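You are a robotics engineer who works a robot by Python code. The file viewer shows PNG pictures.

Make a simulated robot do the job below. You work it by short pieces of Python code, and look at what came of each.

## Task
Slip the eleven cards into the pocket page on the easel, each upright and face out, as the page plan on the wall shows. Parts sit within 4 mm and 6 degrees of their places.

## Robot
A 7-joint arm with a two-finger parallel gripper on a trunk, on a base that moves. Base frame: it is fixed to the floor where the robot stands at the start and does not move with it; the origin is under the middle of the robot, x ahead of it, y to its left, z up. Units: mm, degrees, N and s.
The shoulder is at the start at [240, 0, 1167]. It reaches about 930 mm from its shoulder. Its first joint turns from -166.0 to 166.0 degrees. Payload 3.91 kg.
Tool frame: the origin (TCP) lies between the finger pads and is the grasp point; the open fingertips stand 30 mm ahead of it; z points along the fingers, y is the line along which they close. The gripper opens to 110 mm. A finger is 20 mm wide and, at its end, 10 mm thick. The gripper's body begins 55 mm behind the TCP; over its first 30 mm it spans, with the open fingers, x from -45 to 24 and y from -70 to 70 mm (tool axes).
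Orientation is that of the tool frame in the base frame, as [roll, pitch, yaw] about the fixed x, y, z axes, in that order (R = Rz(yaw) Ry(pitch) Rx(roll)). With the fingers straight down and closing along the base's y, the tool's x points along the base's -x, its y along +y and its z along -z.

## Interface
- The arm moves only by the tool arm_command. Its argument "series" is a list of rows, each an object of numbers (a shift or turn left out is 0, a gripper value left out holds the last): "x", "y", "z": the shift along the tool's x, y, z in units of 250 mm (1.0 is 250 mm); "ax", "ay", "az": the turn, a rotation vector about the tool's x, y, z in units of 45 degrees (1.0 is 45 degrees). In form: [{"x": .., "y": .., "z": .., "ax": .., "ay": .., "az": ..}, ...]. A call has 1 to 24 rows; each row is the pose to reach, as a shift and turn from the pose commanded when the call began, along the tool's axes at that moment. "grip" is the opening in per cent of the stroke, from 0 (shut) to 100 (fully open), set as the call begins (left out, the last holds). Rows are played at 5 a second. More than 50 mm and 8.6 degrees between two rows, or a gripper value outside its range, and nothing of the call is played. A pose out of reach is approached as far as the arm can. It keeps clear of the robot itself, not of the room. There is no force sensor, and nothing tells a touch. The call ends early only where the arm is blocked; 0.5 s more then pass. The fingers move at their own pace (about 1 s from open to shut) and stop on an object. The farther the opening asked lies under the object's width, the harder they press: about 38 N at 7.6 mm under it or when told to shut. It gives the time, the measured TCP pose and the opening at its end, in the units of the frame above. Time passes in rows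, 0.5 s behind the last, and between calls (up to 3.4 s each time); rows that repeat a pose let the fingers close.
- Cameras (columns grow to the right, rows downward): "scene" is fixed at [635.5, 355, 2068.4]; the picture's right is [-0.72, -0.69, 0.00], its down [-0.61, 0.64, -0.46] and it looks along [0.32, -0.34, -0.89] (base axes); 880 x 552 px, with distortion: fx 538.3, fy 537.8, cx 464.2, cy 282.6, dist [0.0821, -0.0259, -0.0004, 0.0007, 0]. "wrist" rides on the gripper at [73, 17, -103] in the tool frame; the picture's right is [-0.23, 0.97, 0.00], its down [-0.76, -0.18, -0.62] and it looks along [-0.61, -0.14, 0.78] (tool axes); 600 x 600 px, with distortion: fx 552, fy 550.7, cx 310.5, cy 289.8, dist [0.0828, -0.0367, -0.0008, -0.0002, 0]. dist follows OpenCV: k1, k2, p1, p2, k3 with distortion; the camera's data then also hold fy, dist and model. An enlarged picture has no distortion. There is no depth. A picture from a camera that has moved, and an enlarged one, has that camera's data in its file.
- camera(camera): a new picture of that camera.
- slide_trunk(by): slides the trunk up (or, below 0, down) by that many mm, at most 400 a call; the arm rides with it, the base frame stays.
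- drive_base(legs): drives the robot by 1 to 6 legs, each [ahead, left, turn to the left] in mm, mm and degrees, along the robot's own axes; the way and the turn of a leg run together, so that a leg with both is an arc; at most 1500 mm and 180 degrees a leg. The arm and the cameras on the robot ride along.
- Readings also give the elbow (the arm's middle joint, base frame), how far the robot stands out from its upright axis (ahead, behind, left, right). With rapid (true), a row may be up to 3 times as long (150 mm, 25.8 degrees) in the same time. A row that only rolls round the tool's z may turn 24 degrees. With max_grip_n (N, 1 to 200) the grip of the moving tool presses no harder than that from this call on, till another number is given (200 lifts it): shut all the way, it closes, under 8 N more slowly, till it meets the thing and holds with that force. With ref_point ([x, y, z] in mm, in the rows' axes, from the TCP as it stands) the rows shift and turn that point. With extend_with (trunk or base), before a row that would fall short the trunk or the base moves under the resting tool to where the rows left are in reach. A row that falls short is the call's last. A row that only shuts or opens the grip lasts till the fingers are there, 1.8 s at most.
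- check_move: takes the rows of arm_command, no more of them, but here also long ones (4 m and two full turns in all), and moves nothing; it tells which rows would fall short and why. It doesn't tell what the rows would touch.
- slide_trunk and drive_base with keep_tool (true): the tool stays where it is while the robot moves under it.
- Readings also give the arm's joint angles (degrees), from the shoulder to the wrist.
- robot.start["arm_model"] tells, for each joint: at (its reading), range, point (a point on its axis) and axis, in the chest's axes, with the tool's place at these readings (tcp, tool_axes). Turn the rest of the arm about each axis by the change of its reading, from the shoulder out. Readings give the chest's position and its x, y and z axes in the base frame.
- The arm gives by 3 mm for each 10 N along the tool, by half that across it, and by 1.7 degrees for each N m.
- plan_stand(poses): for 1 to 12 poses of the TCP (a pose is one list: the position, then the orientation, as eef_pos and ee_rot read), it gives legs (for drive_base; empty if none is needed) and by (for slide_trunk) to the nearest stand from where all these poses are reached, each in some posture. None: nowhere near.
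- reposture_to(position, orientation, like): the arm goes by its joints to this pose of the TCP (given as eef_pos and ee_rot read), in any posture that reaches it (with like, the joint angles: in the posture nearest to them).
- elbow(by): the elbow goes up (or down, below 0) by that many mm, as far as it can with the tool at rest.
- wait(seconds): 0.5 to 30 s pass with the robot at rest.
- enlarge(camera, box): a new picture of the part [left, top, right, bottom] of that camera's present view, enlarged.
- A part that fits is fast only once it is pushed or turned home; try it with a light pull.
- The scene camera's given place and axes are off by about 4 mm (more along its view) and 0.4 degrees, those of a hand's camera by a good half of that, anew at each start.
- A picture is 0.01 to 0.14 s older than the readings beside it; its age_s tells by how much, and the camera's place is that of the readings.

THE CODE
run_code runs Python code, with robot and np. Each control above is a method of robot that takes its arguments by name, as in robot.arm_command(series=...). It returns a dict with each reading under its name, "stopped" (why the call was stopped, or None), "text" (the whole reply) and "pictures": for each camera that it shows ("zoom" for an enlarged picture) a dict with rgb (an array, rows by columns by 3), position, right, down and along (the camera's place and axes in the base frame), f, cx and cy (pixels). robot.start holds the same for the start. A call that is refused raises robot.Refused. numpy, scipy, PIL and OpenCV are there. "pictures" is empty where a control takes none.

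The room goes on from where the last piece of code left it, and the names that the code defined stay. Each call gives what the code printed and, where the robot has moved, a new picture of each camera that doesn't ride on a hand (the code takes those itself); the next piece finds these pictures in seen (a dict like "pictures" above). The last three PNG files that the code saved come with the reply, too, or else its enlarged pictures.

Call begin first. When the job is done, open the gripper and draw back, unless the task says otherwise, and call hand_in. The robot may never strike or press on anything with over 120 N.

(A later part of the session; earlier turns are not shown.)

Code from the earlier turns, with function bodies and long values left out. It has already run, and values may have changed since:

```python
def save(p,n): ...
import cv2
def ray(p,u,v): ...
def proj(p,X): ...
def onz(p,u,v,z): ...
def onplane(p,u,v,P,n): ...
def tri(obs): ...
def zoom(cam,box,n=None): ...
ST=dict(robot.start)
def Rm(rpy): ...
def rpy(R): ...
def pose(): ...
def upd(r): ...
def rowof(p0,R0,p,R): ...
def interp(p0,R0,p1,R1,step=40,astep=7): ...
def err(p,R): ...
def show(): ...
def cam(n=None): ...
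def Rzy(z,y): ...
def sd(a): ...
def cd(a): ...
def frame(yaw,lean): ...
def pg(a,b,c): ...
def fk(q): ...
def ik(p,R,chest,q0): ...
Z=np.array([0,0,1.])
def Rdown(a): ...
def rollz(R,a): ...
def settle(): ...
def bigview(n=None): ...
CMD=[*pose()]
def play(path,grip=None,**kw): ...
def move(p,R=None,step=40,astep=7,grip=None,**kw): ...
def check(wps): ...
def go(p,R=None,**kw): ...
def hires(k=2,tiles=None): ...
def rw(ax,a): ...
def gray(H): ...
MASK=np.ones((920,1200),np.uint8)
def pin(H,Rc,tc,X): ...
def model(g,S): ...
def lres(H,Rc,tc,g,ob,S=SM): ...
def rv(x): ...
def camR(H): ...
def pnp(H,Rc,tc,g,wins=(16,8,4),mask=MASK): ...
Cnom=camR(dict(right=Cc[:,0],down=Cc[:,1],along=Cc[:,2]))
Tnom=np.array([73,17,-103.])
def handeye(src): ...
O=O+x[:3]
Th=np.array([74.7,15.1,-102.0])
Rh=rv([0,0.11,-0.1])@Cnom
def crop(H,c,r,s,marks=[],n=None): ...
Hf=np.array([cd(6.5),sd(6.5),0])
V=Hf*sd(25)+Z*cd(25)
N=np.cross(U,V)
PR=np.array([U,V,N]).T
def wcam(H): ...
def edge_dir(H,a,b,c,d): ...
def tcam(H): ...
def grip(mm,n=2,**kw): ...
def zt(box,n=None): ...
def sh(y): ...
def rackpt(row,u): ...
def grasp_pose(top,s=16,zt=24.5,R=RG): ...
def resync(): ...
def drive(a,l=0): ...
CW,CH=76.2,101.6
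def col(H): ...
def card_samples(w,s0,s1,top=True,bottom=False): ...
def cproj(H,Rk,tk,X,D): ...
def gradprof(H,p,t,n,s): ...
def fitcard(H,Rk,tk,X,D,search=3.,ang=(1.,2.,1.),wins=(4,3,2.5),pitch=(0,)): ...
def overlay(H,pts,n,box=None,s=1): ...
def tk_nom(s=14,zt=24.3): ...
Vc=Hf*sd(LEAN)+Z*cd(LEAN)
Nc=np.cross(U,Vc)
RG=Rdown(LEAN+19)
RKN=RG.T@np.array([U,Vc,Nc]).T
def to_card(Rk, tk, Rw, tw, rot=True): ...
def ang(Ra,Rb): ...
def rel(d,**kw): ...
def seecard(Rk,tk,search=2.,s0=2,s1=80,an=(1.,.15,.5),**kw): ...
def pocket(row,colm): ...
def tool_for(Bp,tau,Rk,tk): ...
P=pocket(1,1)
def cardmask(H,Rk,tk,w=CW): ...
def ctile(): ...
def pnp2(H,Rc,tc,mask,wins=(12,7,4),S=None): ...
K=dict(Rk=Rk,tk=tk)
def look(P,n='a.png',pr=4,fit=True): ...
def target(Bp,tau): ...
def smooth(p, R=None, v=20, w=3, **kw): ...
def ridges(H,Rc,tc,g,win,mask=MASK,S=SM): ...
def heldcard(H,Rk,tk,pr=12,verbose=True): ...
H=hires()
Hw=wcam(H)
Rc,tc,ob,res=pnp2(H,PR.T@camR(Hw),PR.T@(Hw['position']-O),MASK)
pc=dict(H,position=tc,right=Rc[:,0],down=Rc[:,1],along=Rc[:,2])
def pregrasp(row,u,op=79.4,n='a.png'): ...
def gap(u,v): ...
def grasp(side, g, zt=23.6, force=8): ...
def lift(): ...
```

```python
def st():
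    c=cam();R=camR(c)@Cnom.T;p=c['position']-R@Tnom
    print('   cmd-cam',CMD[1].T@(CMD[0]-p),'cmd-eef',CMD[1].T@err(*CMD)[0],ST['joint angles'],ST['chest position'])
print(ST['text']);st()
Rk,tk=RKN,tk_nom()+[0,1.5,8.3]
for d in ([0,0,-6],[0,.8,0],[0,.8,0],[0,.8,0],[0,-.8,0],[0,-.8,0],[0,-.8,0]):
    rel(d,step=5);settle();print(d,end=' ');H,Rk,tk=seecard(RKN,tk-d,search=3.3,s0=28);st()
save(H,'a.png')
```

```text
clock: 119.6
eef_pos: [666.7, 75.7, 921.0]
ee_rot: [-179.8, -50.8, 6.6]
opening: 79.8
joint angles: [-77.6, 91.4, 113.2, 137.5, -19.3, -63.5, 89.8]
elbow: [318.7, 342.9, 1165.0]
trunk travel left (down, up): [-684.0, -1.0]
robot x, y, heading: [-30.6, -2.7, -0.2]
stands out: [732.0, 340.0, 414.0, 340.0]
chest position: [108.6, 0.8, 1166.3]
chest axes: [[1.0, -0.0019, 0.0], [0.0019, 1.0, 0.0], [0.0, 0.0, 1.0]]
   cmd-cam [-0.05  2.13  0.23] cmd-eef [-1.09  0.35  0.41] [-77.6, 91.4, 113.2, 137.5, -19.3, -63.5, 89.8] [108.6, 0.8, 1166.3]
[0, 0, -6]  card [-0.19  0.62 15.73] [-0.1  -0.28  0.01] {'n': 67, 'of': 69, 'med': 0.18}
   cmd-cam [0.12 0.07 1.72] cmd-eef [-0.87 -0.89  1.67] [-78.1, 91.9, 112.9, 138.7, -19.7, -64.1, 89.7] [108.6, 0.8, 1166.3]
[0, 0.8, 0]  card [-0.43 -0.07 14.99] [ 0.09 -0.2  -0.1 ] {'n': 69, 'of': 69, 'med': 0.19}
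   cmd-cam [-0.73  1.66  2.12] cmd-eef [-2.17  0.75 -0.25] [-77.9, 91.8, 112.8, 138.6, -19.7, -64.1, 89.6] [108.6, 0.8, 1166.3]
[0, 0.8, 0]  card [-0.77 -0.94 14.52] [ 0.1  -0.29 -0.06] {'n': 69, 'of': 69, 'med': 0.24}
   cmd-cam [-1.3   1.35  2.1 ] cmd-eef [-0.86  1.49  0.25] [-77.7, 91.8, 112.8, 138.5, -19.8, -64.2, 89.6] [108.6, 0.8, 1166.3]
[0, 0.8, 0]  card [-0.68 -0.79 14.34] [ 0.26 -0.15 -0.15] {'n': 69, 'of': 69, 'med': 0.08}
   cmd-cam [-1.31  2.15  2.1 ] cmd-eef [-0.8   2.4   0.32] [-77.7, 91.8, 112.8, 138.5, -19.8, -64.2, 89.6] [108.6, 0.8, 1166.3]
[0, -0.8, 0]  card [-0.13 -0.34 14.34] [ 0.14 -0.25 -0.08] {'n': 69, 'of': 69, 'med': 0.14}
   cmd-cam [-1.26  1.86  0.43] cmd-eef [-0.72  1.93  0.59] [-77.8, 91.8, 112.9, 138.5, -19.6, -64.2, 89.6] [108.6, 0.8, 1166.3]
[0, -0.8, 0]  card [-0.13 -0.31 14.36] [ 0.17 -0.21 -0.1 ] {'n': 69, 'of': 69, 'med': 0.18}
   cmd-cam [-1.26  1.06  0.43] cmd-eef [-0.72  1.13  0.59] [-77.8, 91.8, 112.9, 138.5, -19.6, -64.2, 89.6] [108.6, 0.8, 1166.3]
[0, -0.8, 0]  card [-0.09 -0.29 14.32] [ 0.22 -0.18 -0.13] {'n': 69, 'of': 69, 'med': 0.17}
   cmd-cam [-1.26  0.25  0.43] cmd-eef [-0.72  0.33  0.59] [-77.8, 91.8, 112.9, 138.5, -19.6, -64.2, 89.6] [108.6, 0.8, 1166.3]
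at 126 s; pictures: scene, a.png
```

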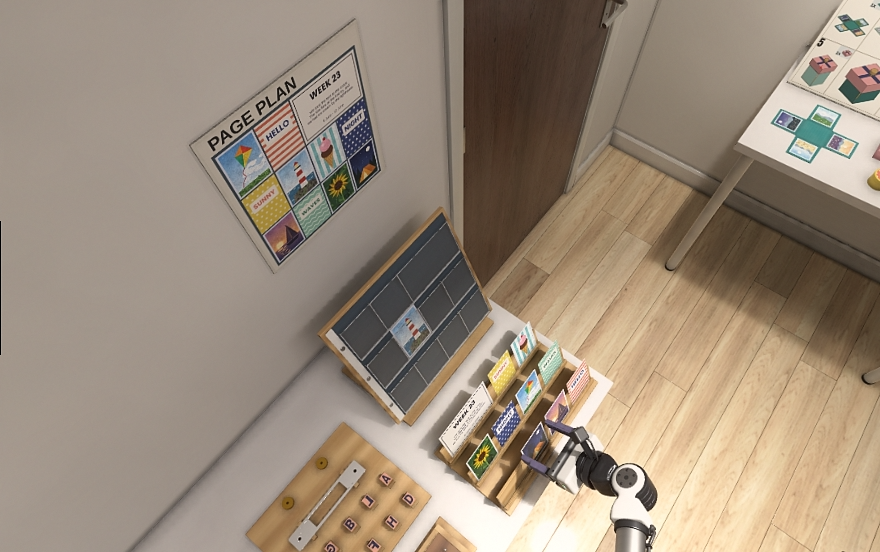

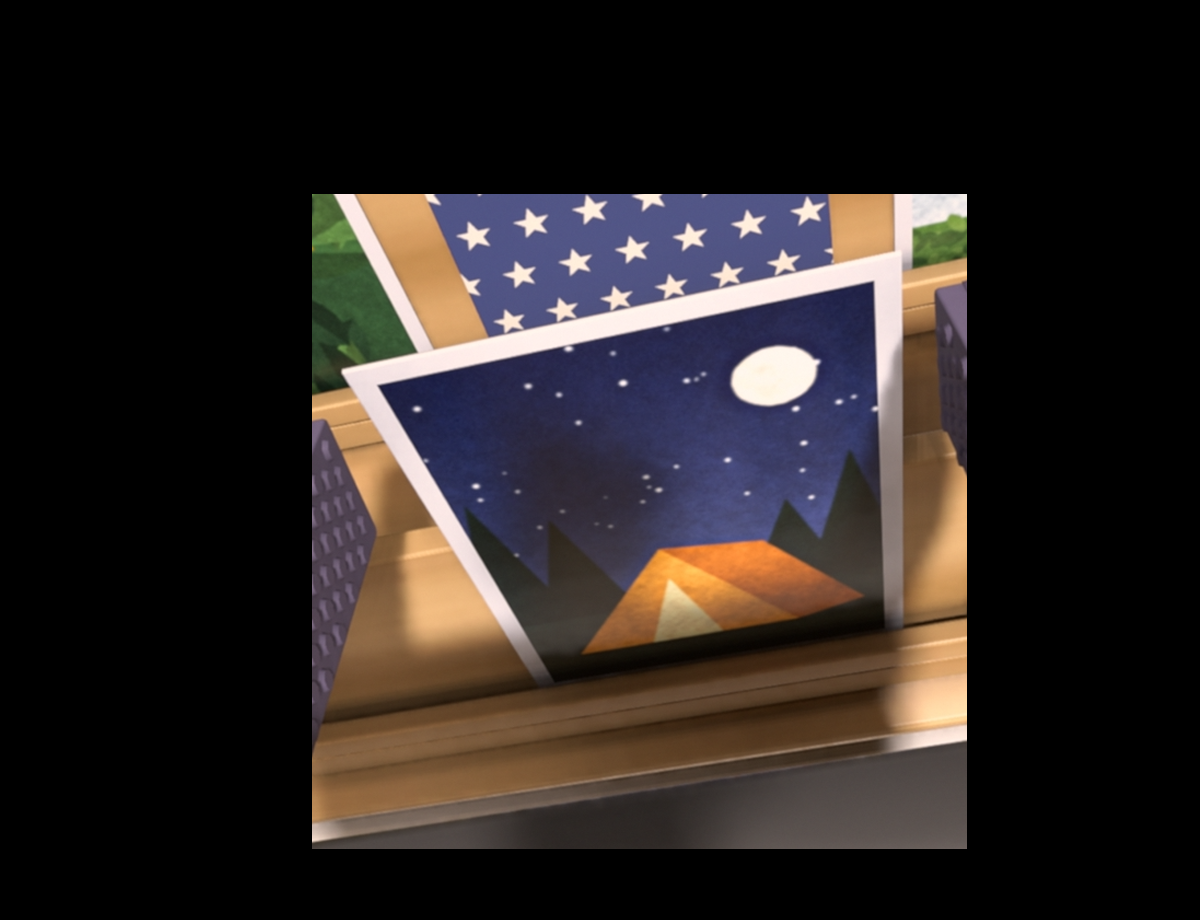

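```python
def grasp(side,g,zt=23.6,force=8):
    op=ST['opening'];y=side*(op/2+5.15-(CW/2+g/2));Rk,tk=K['Rk'],K['tk'];T0=tk_nom(14,zt)
    def step(z,Rk,tk,gain=.8,rot=False):
        w=T0+[0,tk[1]+(y-tk[1])*gain,z];p,R=to_card(Rk,tk,RKN,w,rot=rot);smooth(p,R,v=4);settle()
        H,Rk,tk=seecard(RKN,w,search=3,s0=28);K.update(Rk=Rk,tk=tk,H=H);return Rk,tk
    print('aim y %.2f'%y)
    for i in range(4):
        Rk,tk=step(21,Rk,tk,1,rot=(i==0))
        for z in(16.5,12.5,9):Rk,tk=step(z,Rk,tk)
        if abs(tk[1]-y)<.65:break
    else: raise RuntimeError('no lock')
    Rk,tk=step(4.5,Rk,tk,.6)
    assert abs((tk-T0)@RKN[:,2])<5.9 and abs(ang(RKN,Rk)).max()<1.2
    Rk,tk=step(0,Rk,tk,.6)
    d=tk-T0;dn=d@RKN[:,2]
    assert abs(dn)<1.6 and abs(d[1])<2.2 and abs(ang(RKN,Rk)).max()<1.5,(dn,d)
    if abs(dn)>.7 or abs(d[1])>.9: rel(RKN[:,2]*dn*.8+[0,d[1]*.8,0])
    grip(71,8,max_grip_n=force);settle();print('opening',ST['opening']);assert 74.3<ST['opening']<76.6
    H,Rk,tk=seecard(RKN,T0,s0=28);K.update(Rk=Rk,tk=tk,H=H)
K.update(Rk=Rk,tk=tk)
grasp(1,g);lift();overlay(K['H'],K['H']['pts'],'a.png',(290,200,970,860));
```

```text
aim y 0.53
 card [-0.65  0.83 20.59] [-0.17  0.07  0.2 ] {'n': 65, 'of': 69, 'med': 0.03}
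 card [-0.21  1.38 15.24] [0.03 0.16 0.12] {'n': 68, 'of': 69, 'med': 0.23}
 card [ 0.59 -0.46 11.22] [0.01 0.13 0.15] {'n': 69, 'of': 69, 'med': 0.23}
 card [-0.16 -0.12  9.18] [-0.21  0.02  0.26] {'n': 68, 'of': 69, 'med': 0.17}
 card [1.32 0.17 4.11] [-0.06  0.11  0.16] {'n': 69, 'of': 69, 'med': 0.22}
 card [-1.52  1.39 -1.59] [-0.03  0.21  0.13] {'n': 69, 'of': 69, 'med': 0.22}
opening 75.4
 card [-0.55 -0.24 -0.37] [-0.3   0.33  0.06] {'n': 69, 'of': 69, 'med': 0.24}
 held: zt 23.5 s 13.3 y -0.50 [-0.21  0.13  0.26] {'n': 81, 'of': 94, 'med': 0.26}
opening 75.4
at 142 s; pictures: scene, a.png
```

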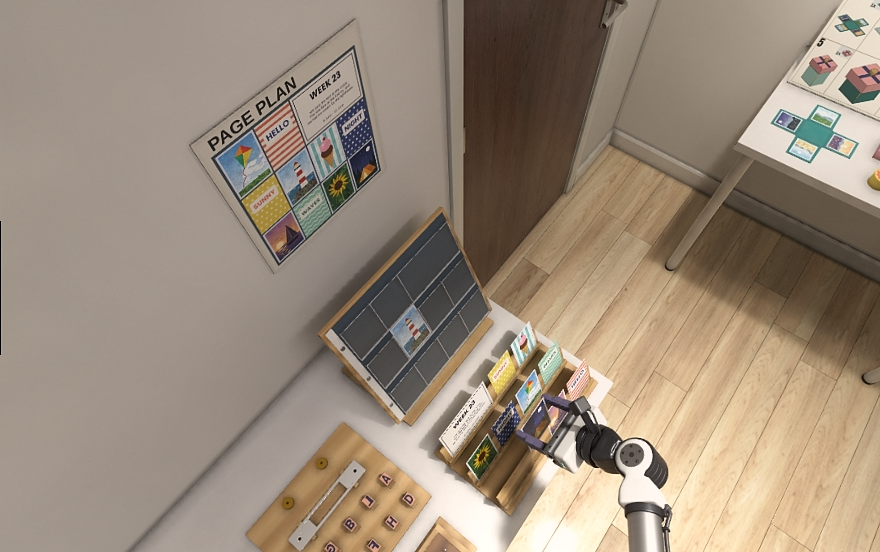

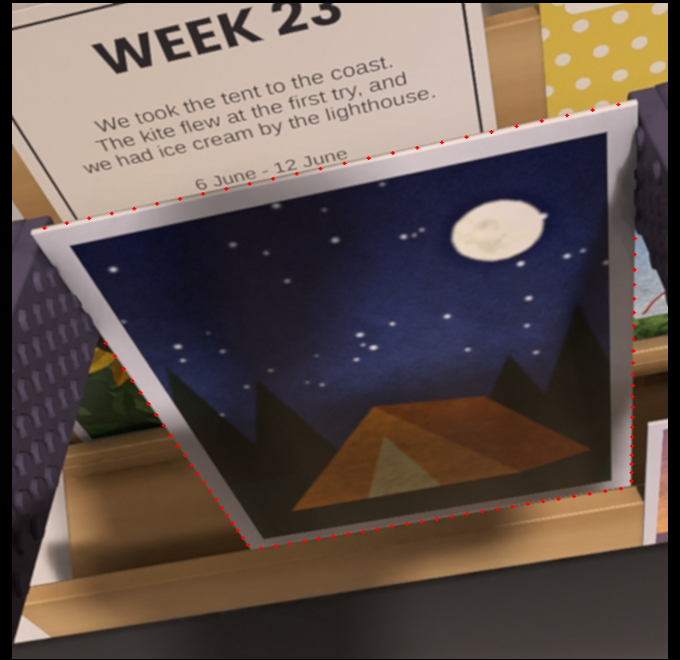

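```python
def hover(P):
    p,R=tool_for(P+[0,13,17],12,K['Rk'],K['tk'])
    via=p+N*45;t=check([(via,R),(p,R)]);assert 'every row' in t,t
    smooth(via,R,v=25,w=4);smooth(p,R,v=12);settle();show();K['ins']=0;look(P,None,pr=9)
    smooth(*target(P+[0,8,2],12),v=4,w=1.5);settle();look(P,None,pr=2)
    smooth(*target(P+[0,4,-2.6],12),v=3,w=1.5);settle();look(P,'a.png',pr=2)
def enter(P):
    for i in range(4):
        B=K['B'];assert abs(B[0])<2.2 and B[2]<.5,B
        smooth(*target(P+[B[0]*.3,-2.8,-2.9+.3*(B[2]+2.9)],12),v=2.5,w=1.5);settle();K['ins']=8;look(P,None,pr=4);B=K['B']
        if abs(B[0])<1.3 and B[1]<-1.0 and B[2]<-1.1:return
        print('not in; again');smooth(*target(P+[0,4,-2.8],12),v=3,w=1.5);settle();K['ins']=0;look(P,None,pr=4)
    raise RuntimeError('not entered')
def deepen(P):
    B=K['B'];smooth(*target(P+[B[0]*.3,-10,-3.4],11.3),v=2.5,w=1.2);settle();K['ins']=14;look(P,None,pr=2);B=K['B'];assert B[1]<-7
    smooth(*target(P+[B[0]*.3,-19,-3.9],9.8),v=2.5,w=1.2);settle();K['ins']=24;look(P,'b.png',pr=2);assert K['B'][1]<-15
def release(P):
    grip(84,6);settle();smooth(CMD[0]+N*70-V*25,v=20);settle();H=hires();save(H,'c.png');K['H']=H
P=pocket(2,3);hover(P)
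```

```text
{'clock': 147.9, 'eef_pos': [991.2, -52.7, 1055.6], 'ee_rot': [-179.6, -58.2, 5.8], 'opening': 75.4, 'joint angles': [-30.4, 97.2, 100.0, 75.3, -44.1, -52.3, 106.4], 'elbow': [537.0, 150.5, 1207.6], 'trunk travel left (down, up)': [-684.0, -1.0], 'robot x, y, heading': [-30.6, -2.7, -0.2]}
 held: zt 23.5 s 13.5 y -0.31 [-0.26  0.24  0.14] {'n': 92, 'of': 94, 'med': 0.03}
 page: inl [18, 31, 5] of 54 med 0.13 d [-0.    0.12  0.3 ] [-0.09 -0.02  0.25]
 foot L [-38.92  15.13  18.1 ] C [-0.82 14.99 18.07] R [37.28 14.85 18.05] rot [11.89  0.02 -0.22] finger c 30.0
 held: zt 23.5 s 13.5 y -0.25 [-0.31  0.26  0.12] {'n': 93, 'of': 94, 'med': 0.04}
 page: inl [14, 42, 6] of 62 med 0.19 d [ 0.63 -0.19  0.36] [-0.03 -0.16  0.11]
 foot L [-37.9    6.56   2.39] C [0.2  6.38 2.26] R [38.3   6.21  2.14] rot [11.87  0.16 -0.28] finger c 14.2
 held: zt 23.6 s 13.4 y -0.30 [-0.35  0.24  0.11] {'n': 92, 'of': 94, 'med': 0.01}
 page: inl [8, 41, 5] of 55 med 0.12 d [ 0.64  0.93 -0.53] [-0.23 -0.09 -0.01]
 foot L [-38.44   3.63  -3.31] C [-0.34  3.67 -3.35] R [37.76  3.7  -3.38] rot [12.14  0.06  0.04] finger c 9.1
at 151 s; pictures: scene, a.png
```

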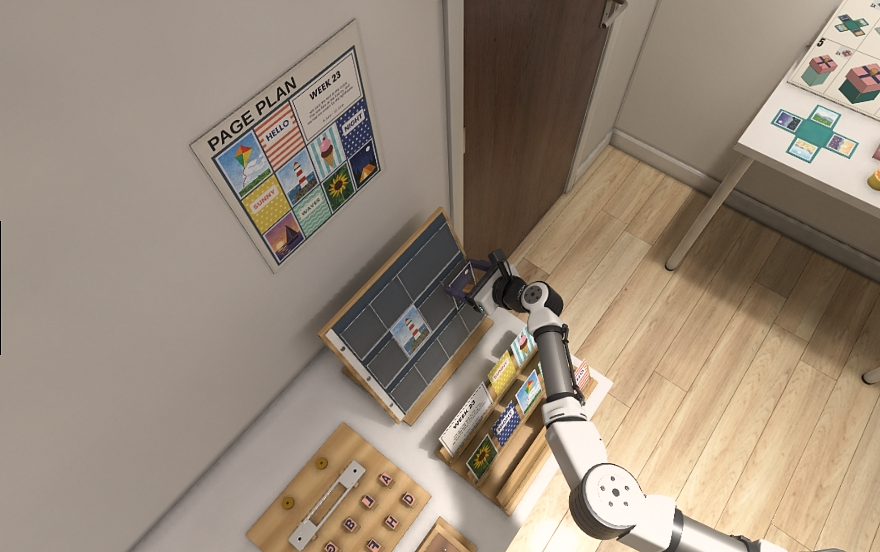

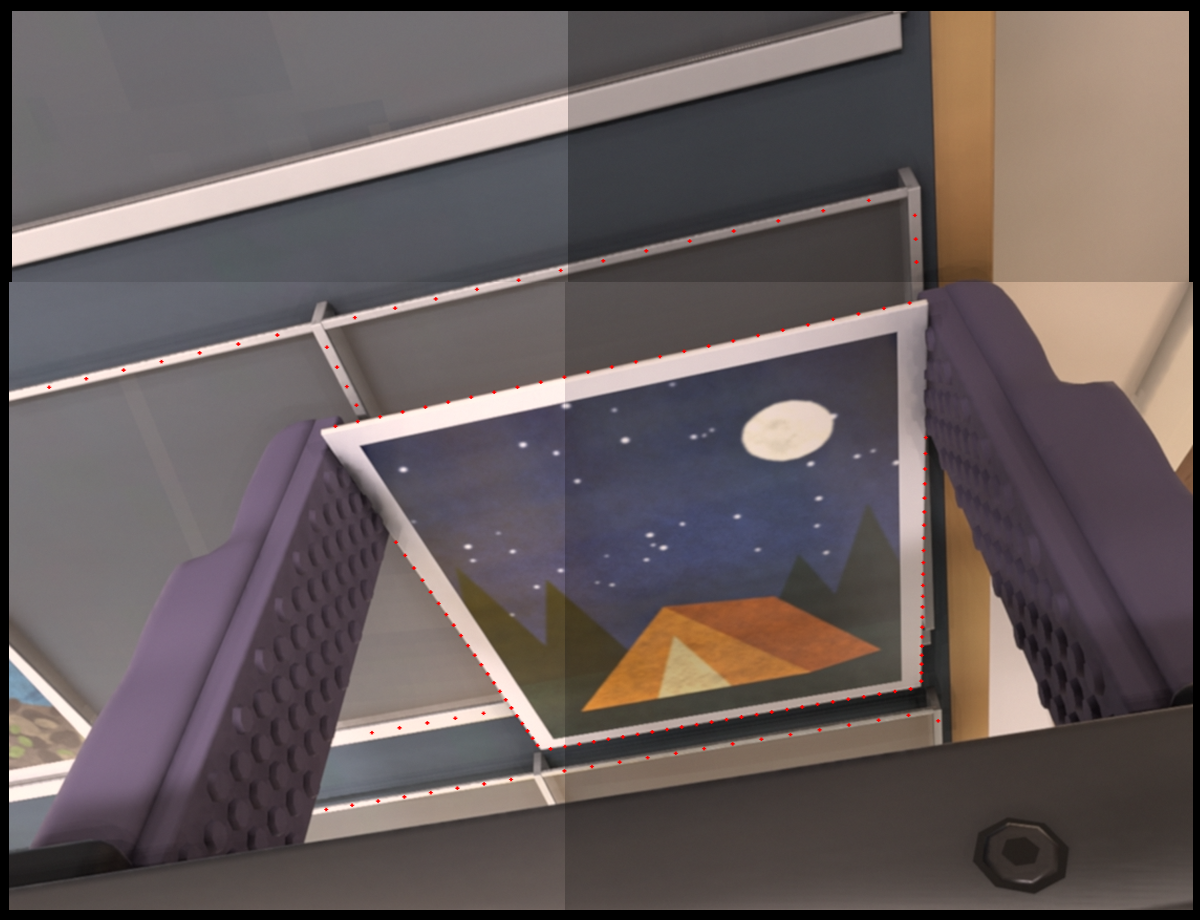

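```python
enter(P);deepen(P);release(P)
```

```text
held: zt 23.6 s 13.4 y -0.23 [-0.4   0.27  0.1 ] {'n': 68, 'of': 69, 'med': 0.08}
 page: inl [18, 26, 5] of 49 med 0.13 d [0.12 0.62 0.31] [-0.07 -0.05  0.16]
 foot L [-36.86  -2.47  -2.93] C [ 1.24 -2.4  -2.91] R [39.34 -2.33 -2.89] rot [12.04 -0.01  0.11] finger c 9.2
 held: zt 23.7 s 13.3 y -0.34 [-0.52  0.23  0.16] {'n': 69, 'of': 69, 'med': 0.04}
 page: inl [27, 24, 4] of 55 med 0.14 d [0.79 0.89 0.96] [-0.06 -0.04  0.08]
 foot L [-38.08 -10.95  -2.91] C [  0.02 -10.73  -2.8 ] R [ 38.12 -10.51  -2.69] rot [10.88 -0.14  0.34] finger c 7.6
 held: zt 23.7 s 13.3 y -0.26 [-0.53  0.29  0.11] {'n': 68, 'of': 69, 'med': 0.1}
 page: inl [34, 22, 3] of 59 med 0.15 d [ 0.59 -0.94  1.32] [-0.03 -0.05  0.08]
 foot L [-37.88 -18.87  -4.03] C [  0.22 -19.    -4.11] R [ 38.32 -19.12  -4.2 ] rot [ 9.89  0.11 -0.2 ] finger c 4.7
at 161 s; pictures: scene, b.png, c.png
```

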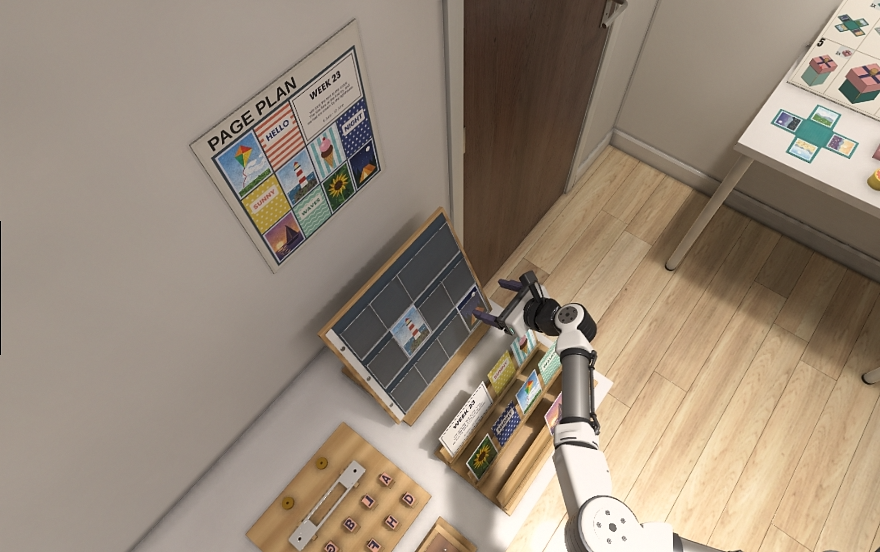

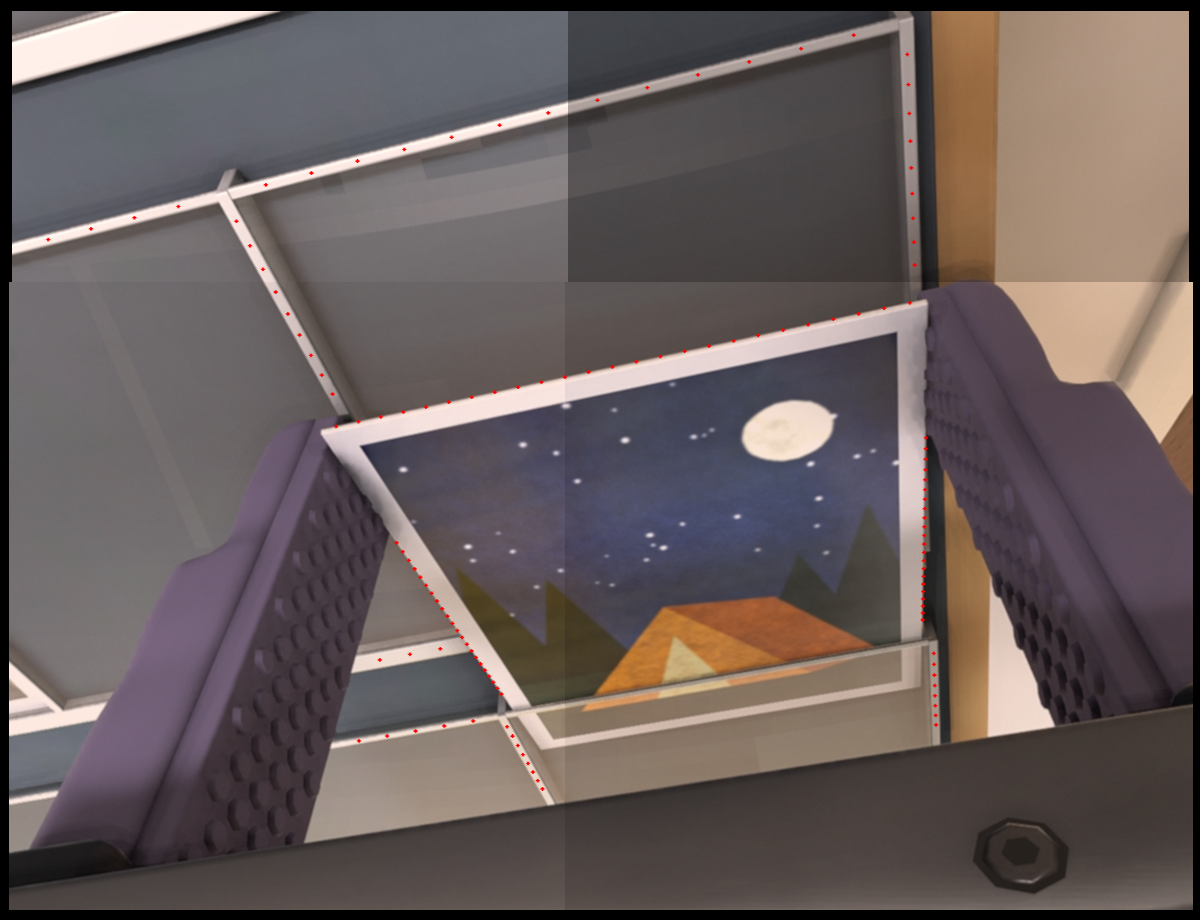

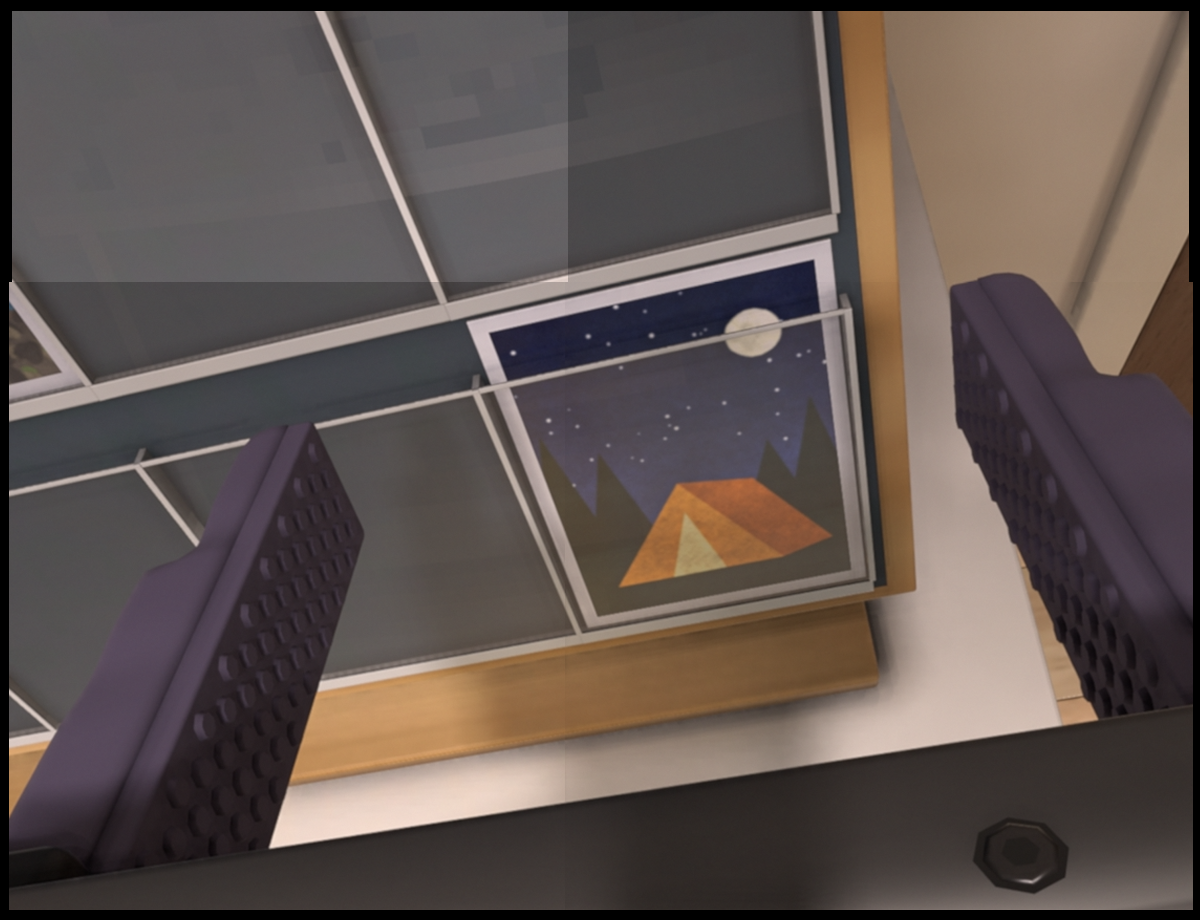

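```python
pregrasp(0,88.0)
```

```text
{'clock': 168.0, 'eef_pos': [666.1, -12.1, 928.2], 'ee_rot': [-179.8, -51.2, 6.5], 'opening': 79.6, 'joint angles': [-60.7, 93.3, 113.5, 138.6, -21.0, -76.3, 78.1], 'elbow': [413.2, 295.7, 1178.2], 'trunk travel left (down, up)': [-684.0, -1.0], 'robot x, y, heading': [-30.6, -2.7, -0.2]}
 card [-0.16  2.01 21.73] [-0.13 -0.12  0.04] {'n': 67, 'of': 69, 'med': 0.24}
at 168 s; pictures: scene, a.png
```

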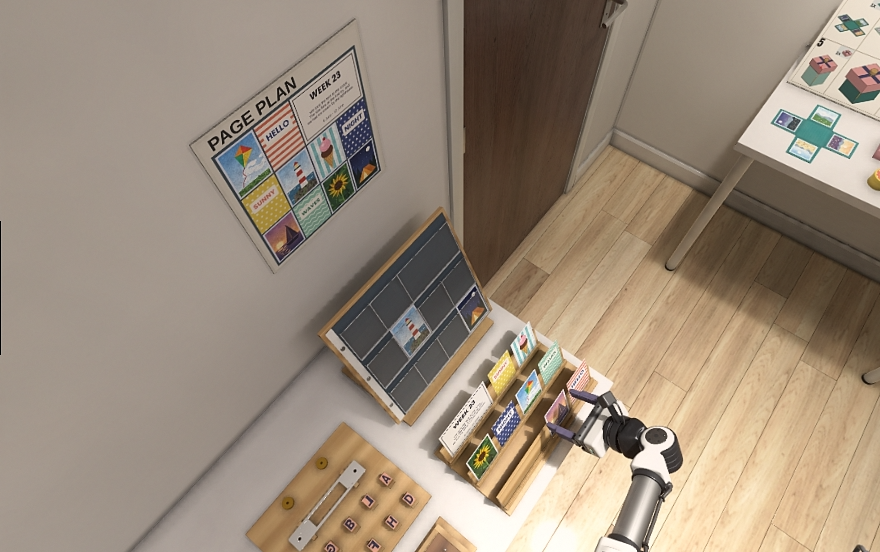

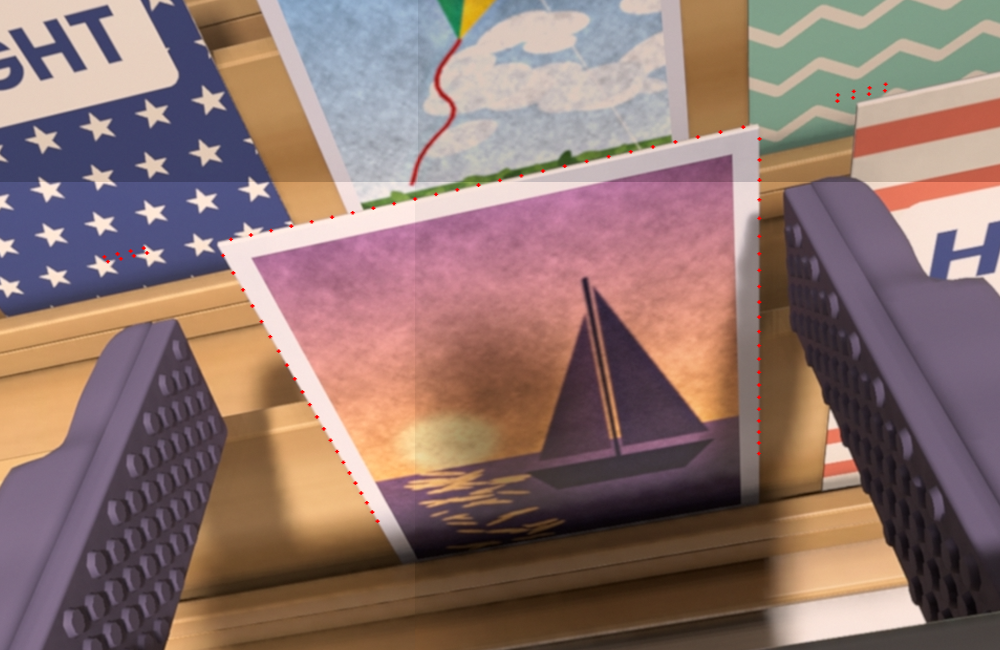

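```python
g=gap(858,102);grasp(1,g);lift();P=pocket(2,0);hover(P)
```

```text
gap 12.742366287826684 [50.84  0.51  0.  ]
aim y 0.48
 card [ 0.17  1.46 19.42] [ 0.29  0.21 -0.03] {'n': 67, 'of': 69, 'med': 0.21}
 card [-0.83 -0.37 15.8 ] [ 0.24  0.23 -0.06] {'n': 69, 'of': 69, 'med': 0.21}
 card [-0.03  0.2  11.61] [ 0.15  0.2  -0.04] {'n': 69, 'of': 69, 'med': 0.24}
 card [0.01 0.77 9.44] [ 0.11  0.17 -0.  ] {'n': 69, 'of': 69, 'med': 0.23}
 card [0.23 0.43 2.42] [ 0.1   0.19 -0.03] {'n': 68, 'of': 69, 'med': 0.23}
 card [-0.41  0.15  0.08] [ 0.02  0.16 -0.01] {'n': 69, 'of': 69, 'med': 0.22}
opening 75.4
 card [-0.5  -0.27  0.1 ] [0.01 0.2  0.05] {'n': 69, 'of': 69, 'med': 0.22}
 held: zt 24.2 s 13.2 y -0.42 [-0.1   0.25  0.15] {'n': 88, 'of': 94, 'med': 0.24}
opening 75.4
{'clock': 189.6, 'eef_pos': [961.9, 185.5, 1055.8], 'ee_rot': [-179.9, -58.1, 6.1], 'opening': 75.4, 'joint angles': [-54.1, 99.1, 102.3, 78.0, -56.0, -34.1, 124.0], 'elbow': [444.6, 265.8, 1219.7], 'trunk travel left (down, up)': [-684.0, -1.0], 'robot x, y, heading': [-30.6, -2.7, -0.2]}
 held: zt 24.7 s 13.1 y -0.38 [-0.32  0.12  0.17] {'n': 85, 'of': 94, 'med': 0.18}
 page: inl [26, 22, 2] of 51 med 0.09 d [0.25 0.16 0.26] [0.01 0.08 0.03]
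 foot L [-38.01  12.59  17.64] C [ 0.09 12.56 17.8 ] R [38.19 12.52 17.96] rot [11.77 -0.25 -0.03] finger c 30.7
 held: zt 24.2 s 13.4 y -0.29 [-0.24  0.23  0.06] {'n': 93, 'of': 94, 'med': 0.05}
 page: inl [16, 34, 2] of 53 med 0.15 d [ 0.63 -0.45  0.08] [-0.03  0.05  0.15]
 foot L [-38.46   9.09   2.29] C [-0.36  8.99  2.35] R [37.74  8.9   2.42] rot [11.84 -0.11 -0.13] finger c 14.8
 held: zt 24.2 s 13.4 y -0.23 [-0.23  0.27 -0.  ] {'n': 94, 'of': 94, 'med': 0.04}
 page: inl [16, 32, 2] of 52 med 0.12 d [-0.48 -0.52  0.87] [-0.11  0.13  0.08]
 foot L [-37.83   3.73  -1.73] C [ 0.27  3.74 -1.99] R [38.37  3.75 -2.26] rot [11.86  0.4  -0.03] finger c 10.6
at 193 s; pictures: scene, a.png
```

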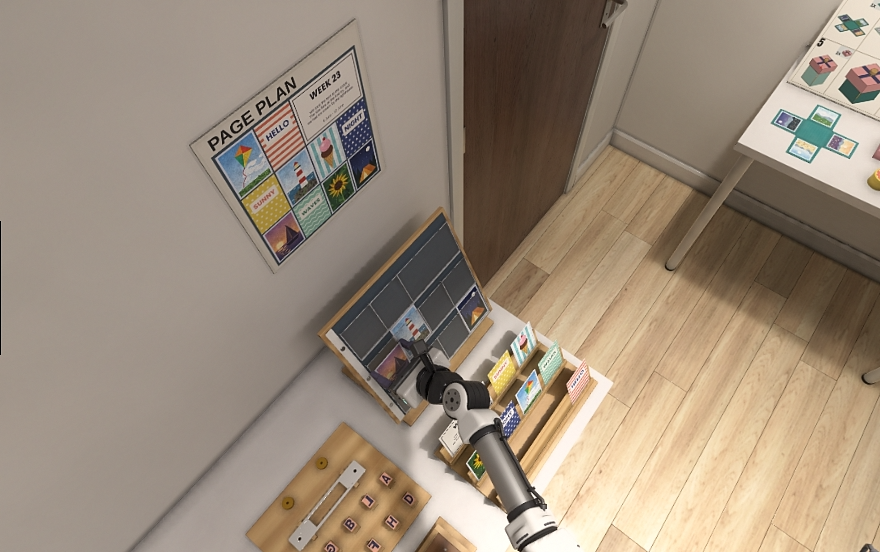

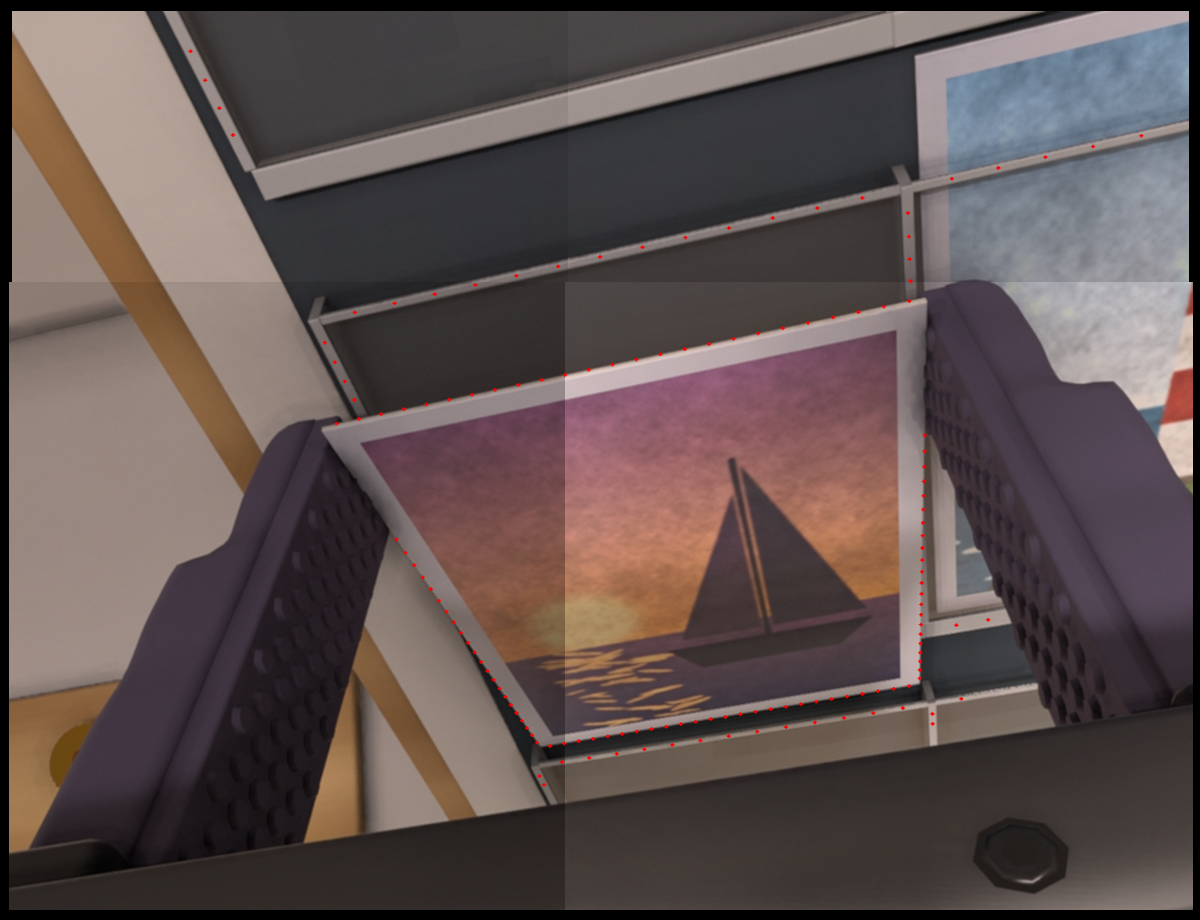

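```python
enter(P);deepen(P);release(P)
pregrasp(0,178,op=83)
```

```text
held: zt 24.4 s 13.2 y -0.30 [-0.44  0.22  0.04] {'n': 69, 'of': 69, 'med': 0.06}
 page: inl [22, 21, 1] of 44 med 0.14 d [ 0.04 -0.53  1.45] [-0.17 -0.03  0.12]
 foot L [-38.27  -2.6   -3.53] C [-0.17 -2.65 -3.4 ] R [37.93 -2.7  -3.27] rot [12.33 -0.2  -0.05] finger c 10.0
 held: zt 24.3 s 13.3 y -0.29 [-0.47  0.17  0.08] {'n': 66, 'of': 69, 'med': 0.05}
 page: inl [28, 17, 1] of 48 med 0.10 d [-0.09 -0.39  0.41] [0.07 0.12 0.16]
 foot L [-38.86 -11.27  -2.84] C [ -0.76 -11.16  -2.97] R [ 37.34 -11.05  -3.1 ] rot [11.03  0.21  0.14] finger c 8.5
 held: zt 24.3 s 13.2 y -0.29 [-0.63  0.21  0.04] {'n': 69, 'of': 69, 'med': 0.04}
 page: inl [34, 14, 1] of 50 med 0.06 d [-0.43  0.    0.7 ] [0.08 0.08 0.23]
 foot L [-38.   -19.25  -4.59] C [  0.1  -19.18  -4.31] R [ 38.2  -19.12  -4.02] rot [ 9.77 -0.42  0.13] finger c 4.6
{'clock': 209.9, 'eef_pos': [676.9, -101.6, 927.4], 'ee_rot': [-179.9, -51.0, 6.5], 'opening': 82.7, 'joint angles': [-44.1, 90.2, 110.7, 133.2, -25.1, -86.3, 73.6], 'elbow': [491.4, 224.8, 1160.9], 'trunk travel left (down, up)': [-684.0, -1.0], 'robot x, y, heading': [-30.6, -2.7, -0.2]}
 card [-4.56  0.7  22.29] [-0.25 -0.03  0.07] {'n': 66, 'of': 69, 'med': 0.02}
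at 210 s; pictures: scene, b.png, c.png, a.png
```

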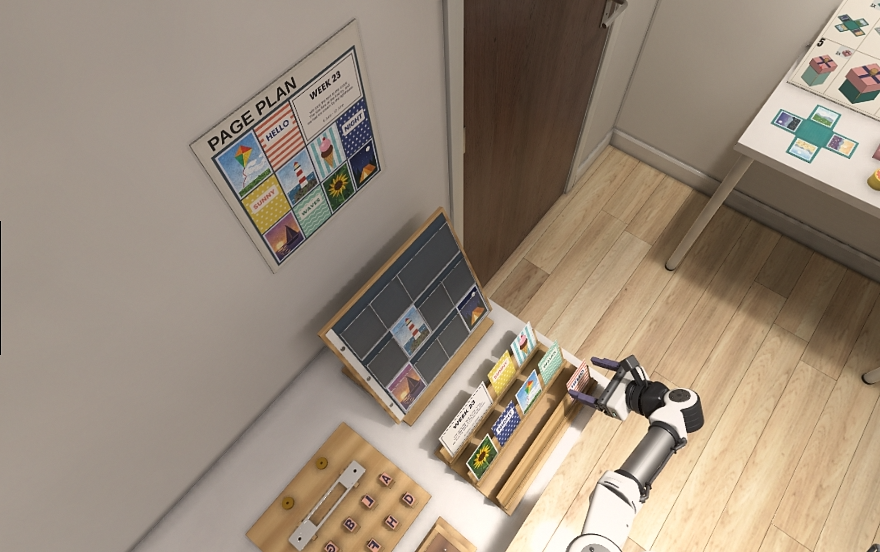

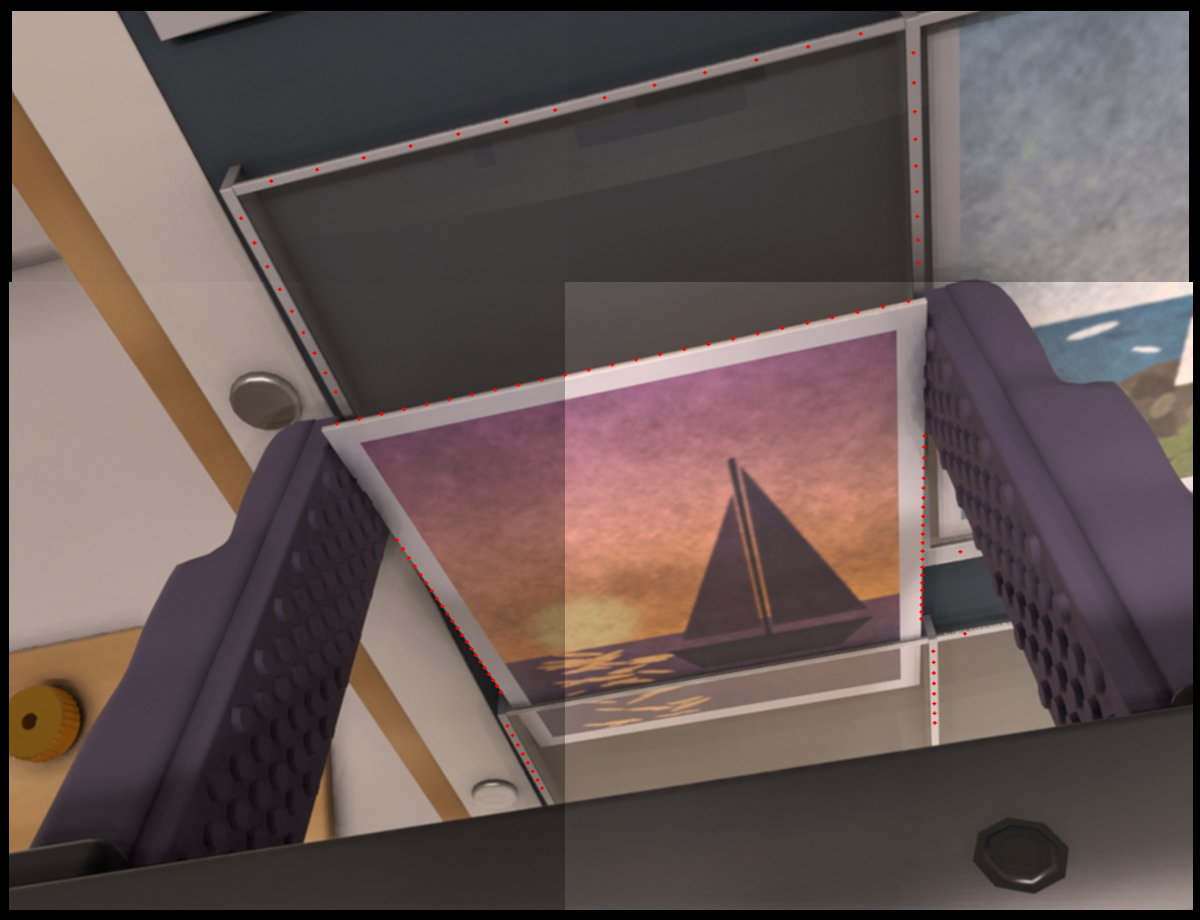

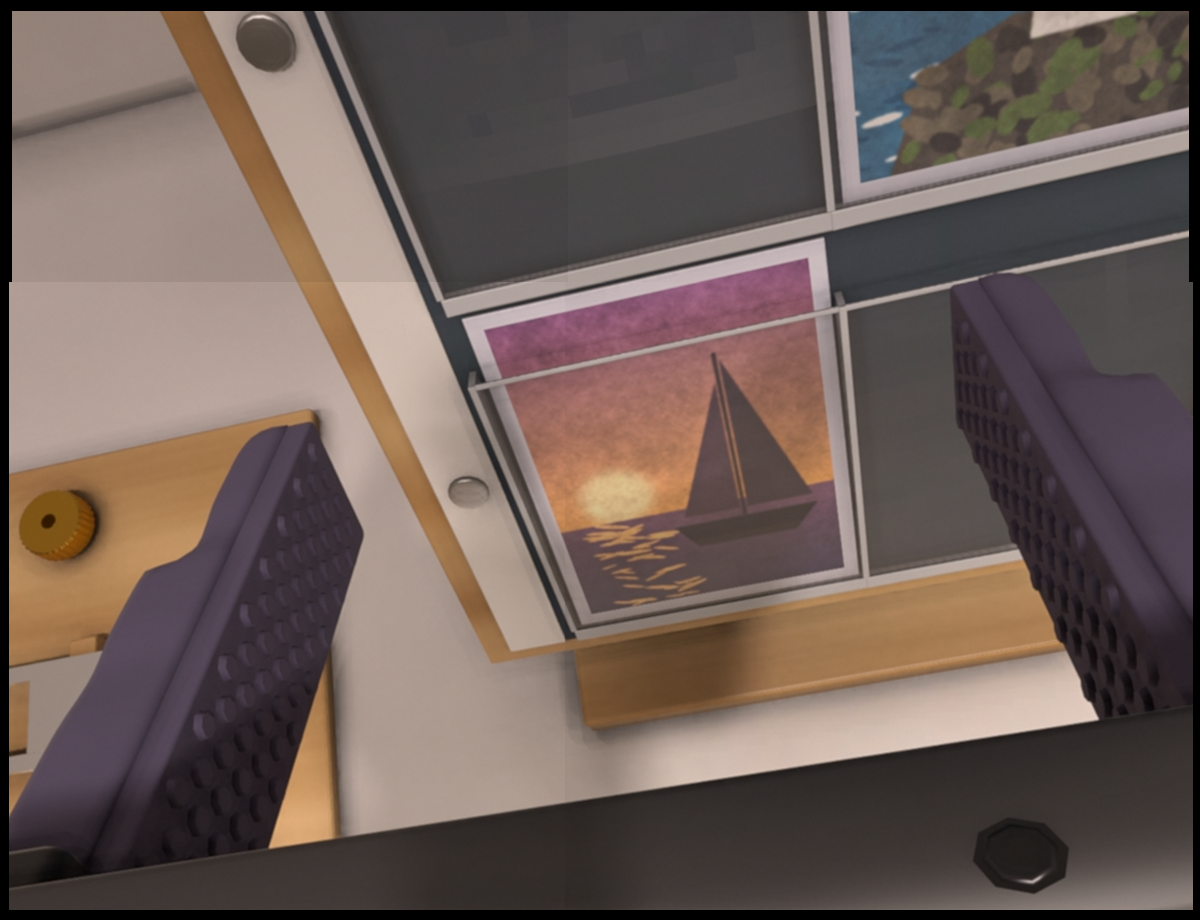

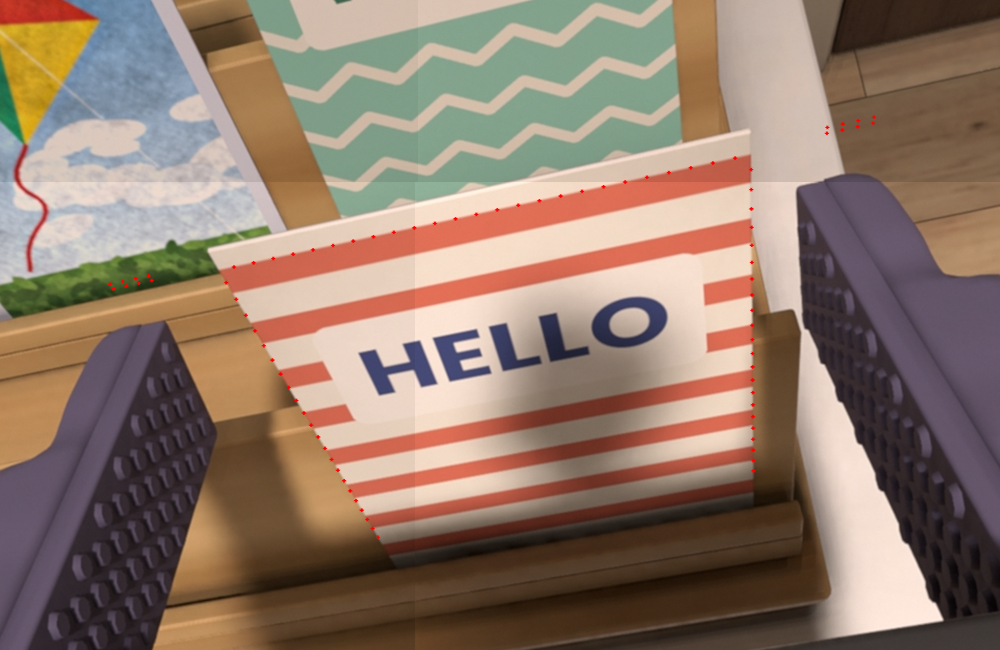

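```python
_fit=fitcard
def fitcard(H,Rk,tk,X,D,search=3.,ang=(1.,2.,1.),wins=(4,3,2.5)):
    if search:
        best=(-1,);s=np.arange(-60,60.1,.5)
        p0,t,n=cproj(H,Rk,tk,X,D);g=np.minimum(gradprof(H,p0,t,n,s),.05);g=cv2.dilate(g,np.ones((1,5),np.uint8));ar=np.arange(len(X))
        rg=np.arange(-search,search+.01,.33);rv_=np.arange(-2.2,2.21,.33);Xw=X@Rk.T+tk
        for d in np.stack(np.meshgrid(rg,rv_,rg),-1).reshape(-1,3):
            p=pin(H,Rh,Th,Xw+Rk@d);i=np.clip(np.round((((p-p0)*n).sum(1)+60)*2).astype(int),0,len(s)-1);v=g[ar,i].sum()
            if v>best[0]:best=(v,tk+Rk@d)
        tk=best[1]
    return _fit(H,Rk,tk,X,D,search=0,ang=ang,wins=wins)
H,Rk,tk=seecard(RKN,K['tk']+RKN[:,1]*4.3);K.update(Rk=Rk,tk=tk)
grasp(0,13);lift();overlay(K['H'],K['H']['pts'],'a.png',(290,200,970,860));
```

```text
card [-0.34  0.65 20.93] [-0.25 -0.03  0.1 ] {'n': 65, 'of': 69, 'med': 0.28}
aim y 0.00
 card [-1.98  0.69 21.3 ] [ 0.16  0.   -0.19] {'n': 42, 'of': 69, 'med': 0.14}
 card [ 0.71 -0.86 16.08] [ 0.45  0.   -0.24] {'n': 48, 'of': 69, 'med': 0.08}
 card [-0.05  0.31 11.55] [ 0.25  0.06 -0.17] {'n': 67, 'of': 69, 'med': 0.17}
 card [-0.52 -0.45  8.5 ] [ 0.19  0.   -0.23] {'n': 40, 'of': 69, 'med': 0.23}
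 card [-2.01  0.62  3.84] [ 0.26  0.05 -0.17] {'n': 65, 'of': 69, 'med': 0.02}
 card [-1.2  -0.27 -0.76] [ 0.28  0.09 -0.22] {'n': 67, 'of': 69, 'med': 0.05}
opening 75.5
 card [-1.05 -0.22 -0.55] [ 0.27  0.07 -0.31] {'n': 67, 'of': 69, 'med': 0.02}
 held: zt 22.0 s 14.5 y -0.75 [ 2.5  -0.24  0.11] {'n': 79, 'of': 94, 'med': 0.24}
opening 75.5
at 224 s; pictures: scene, a.png
```

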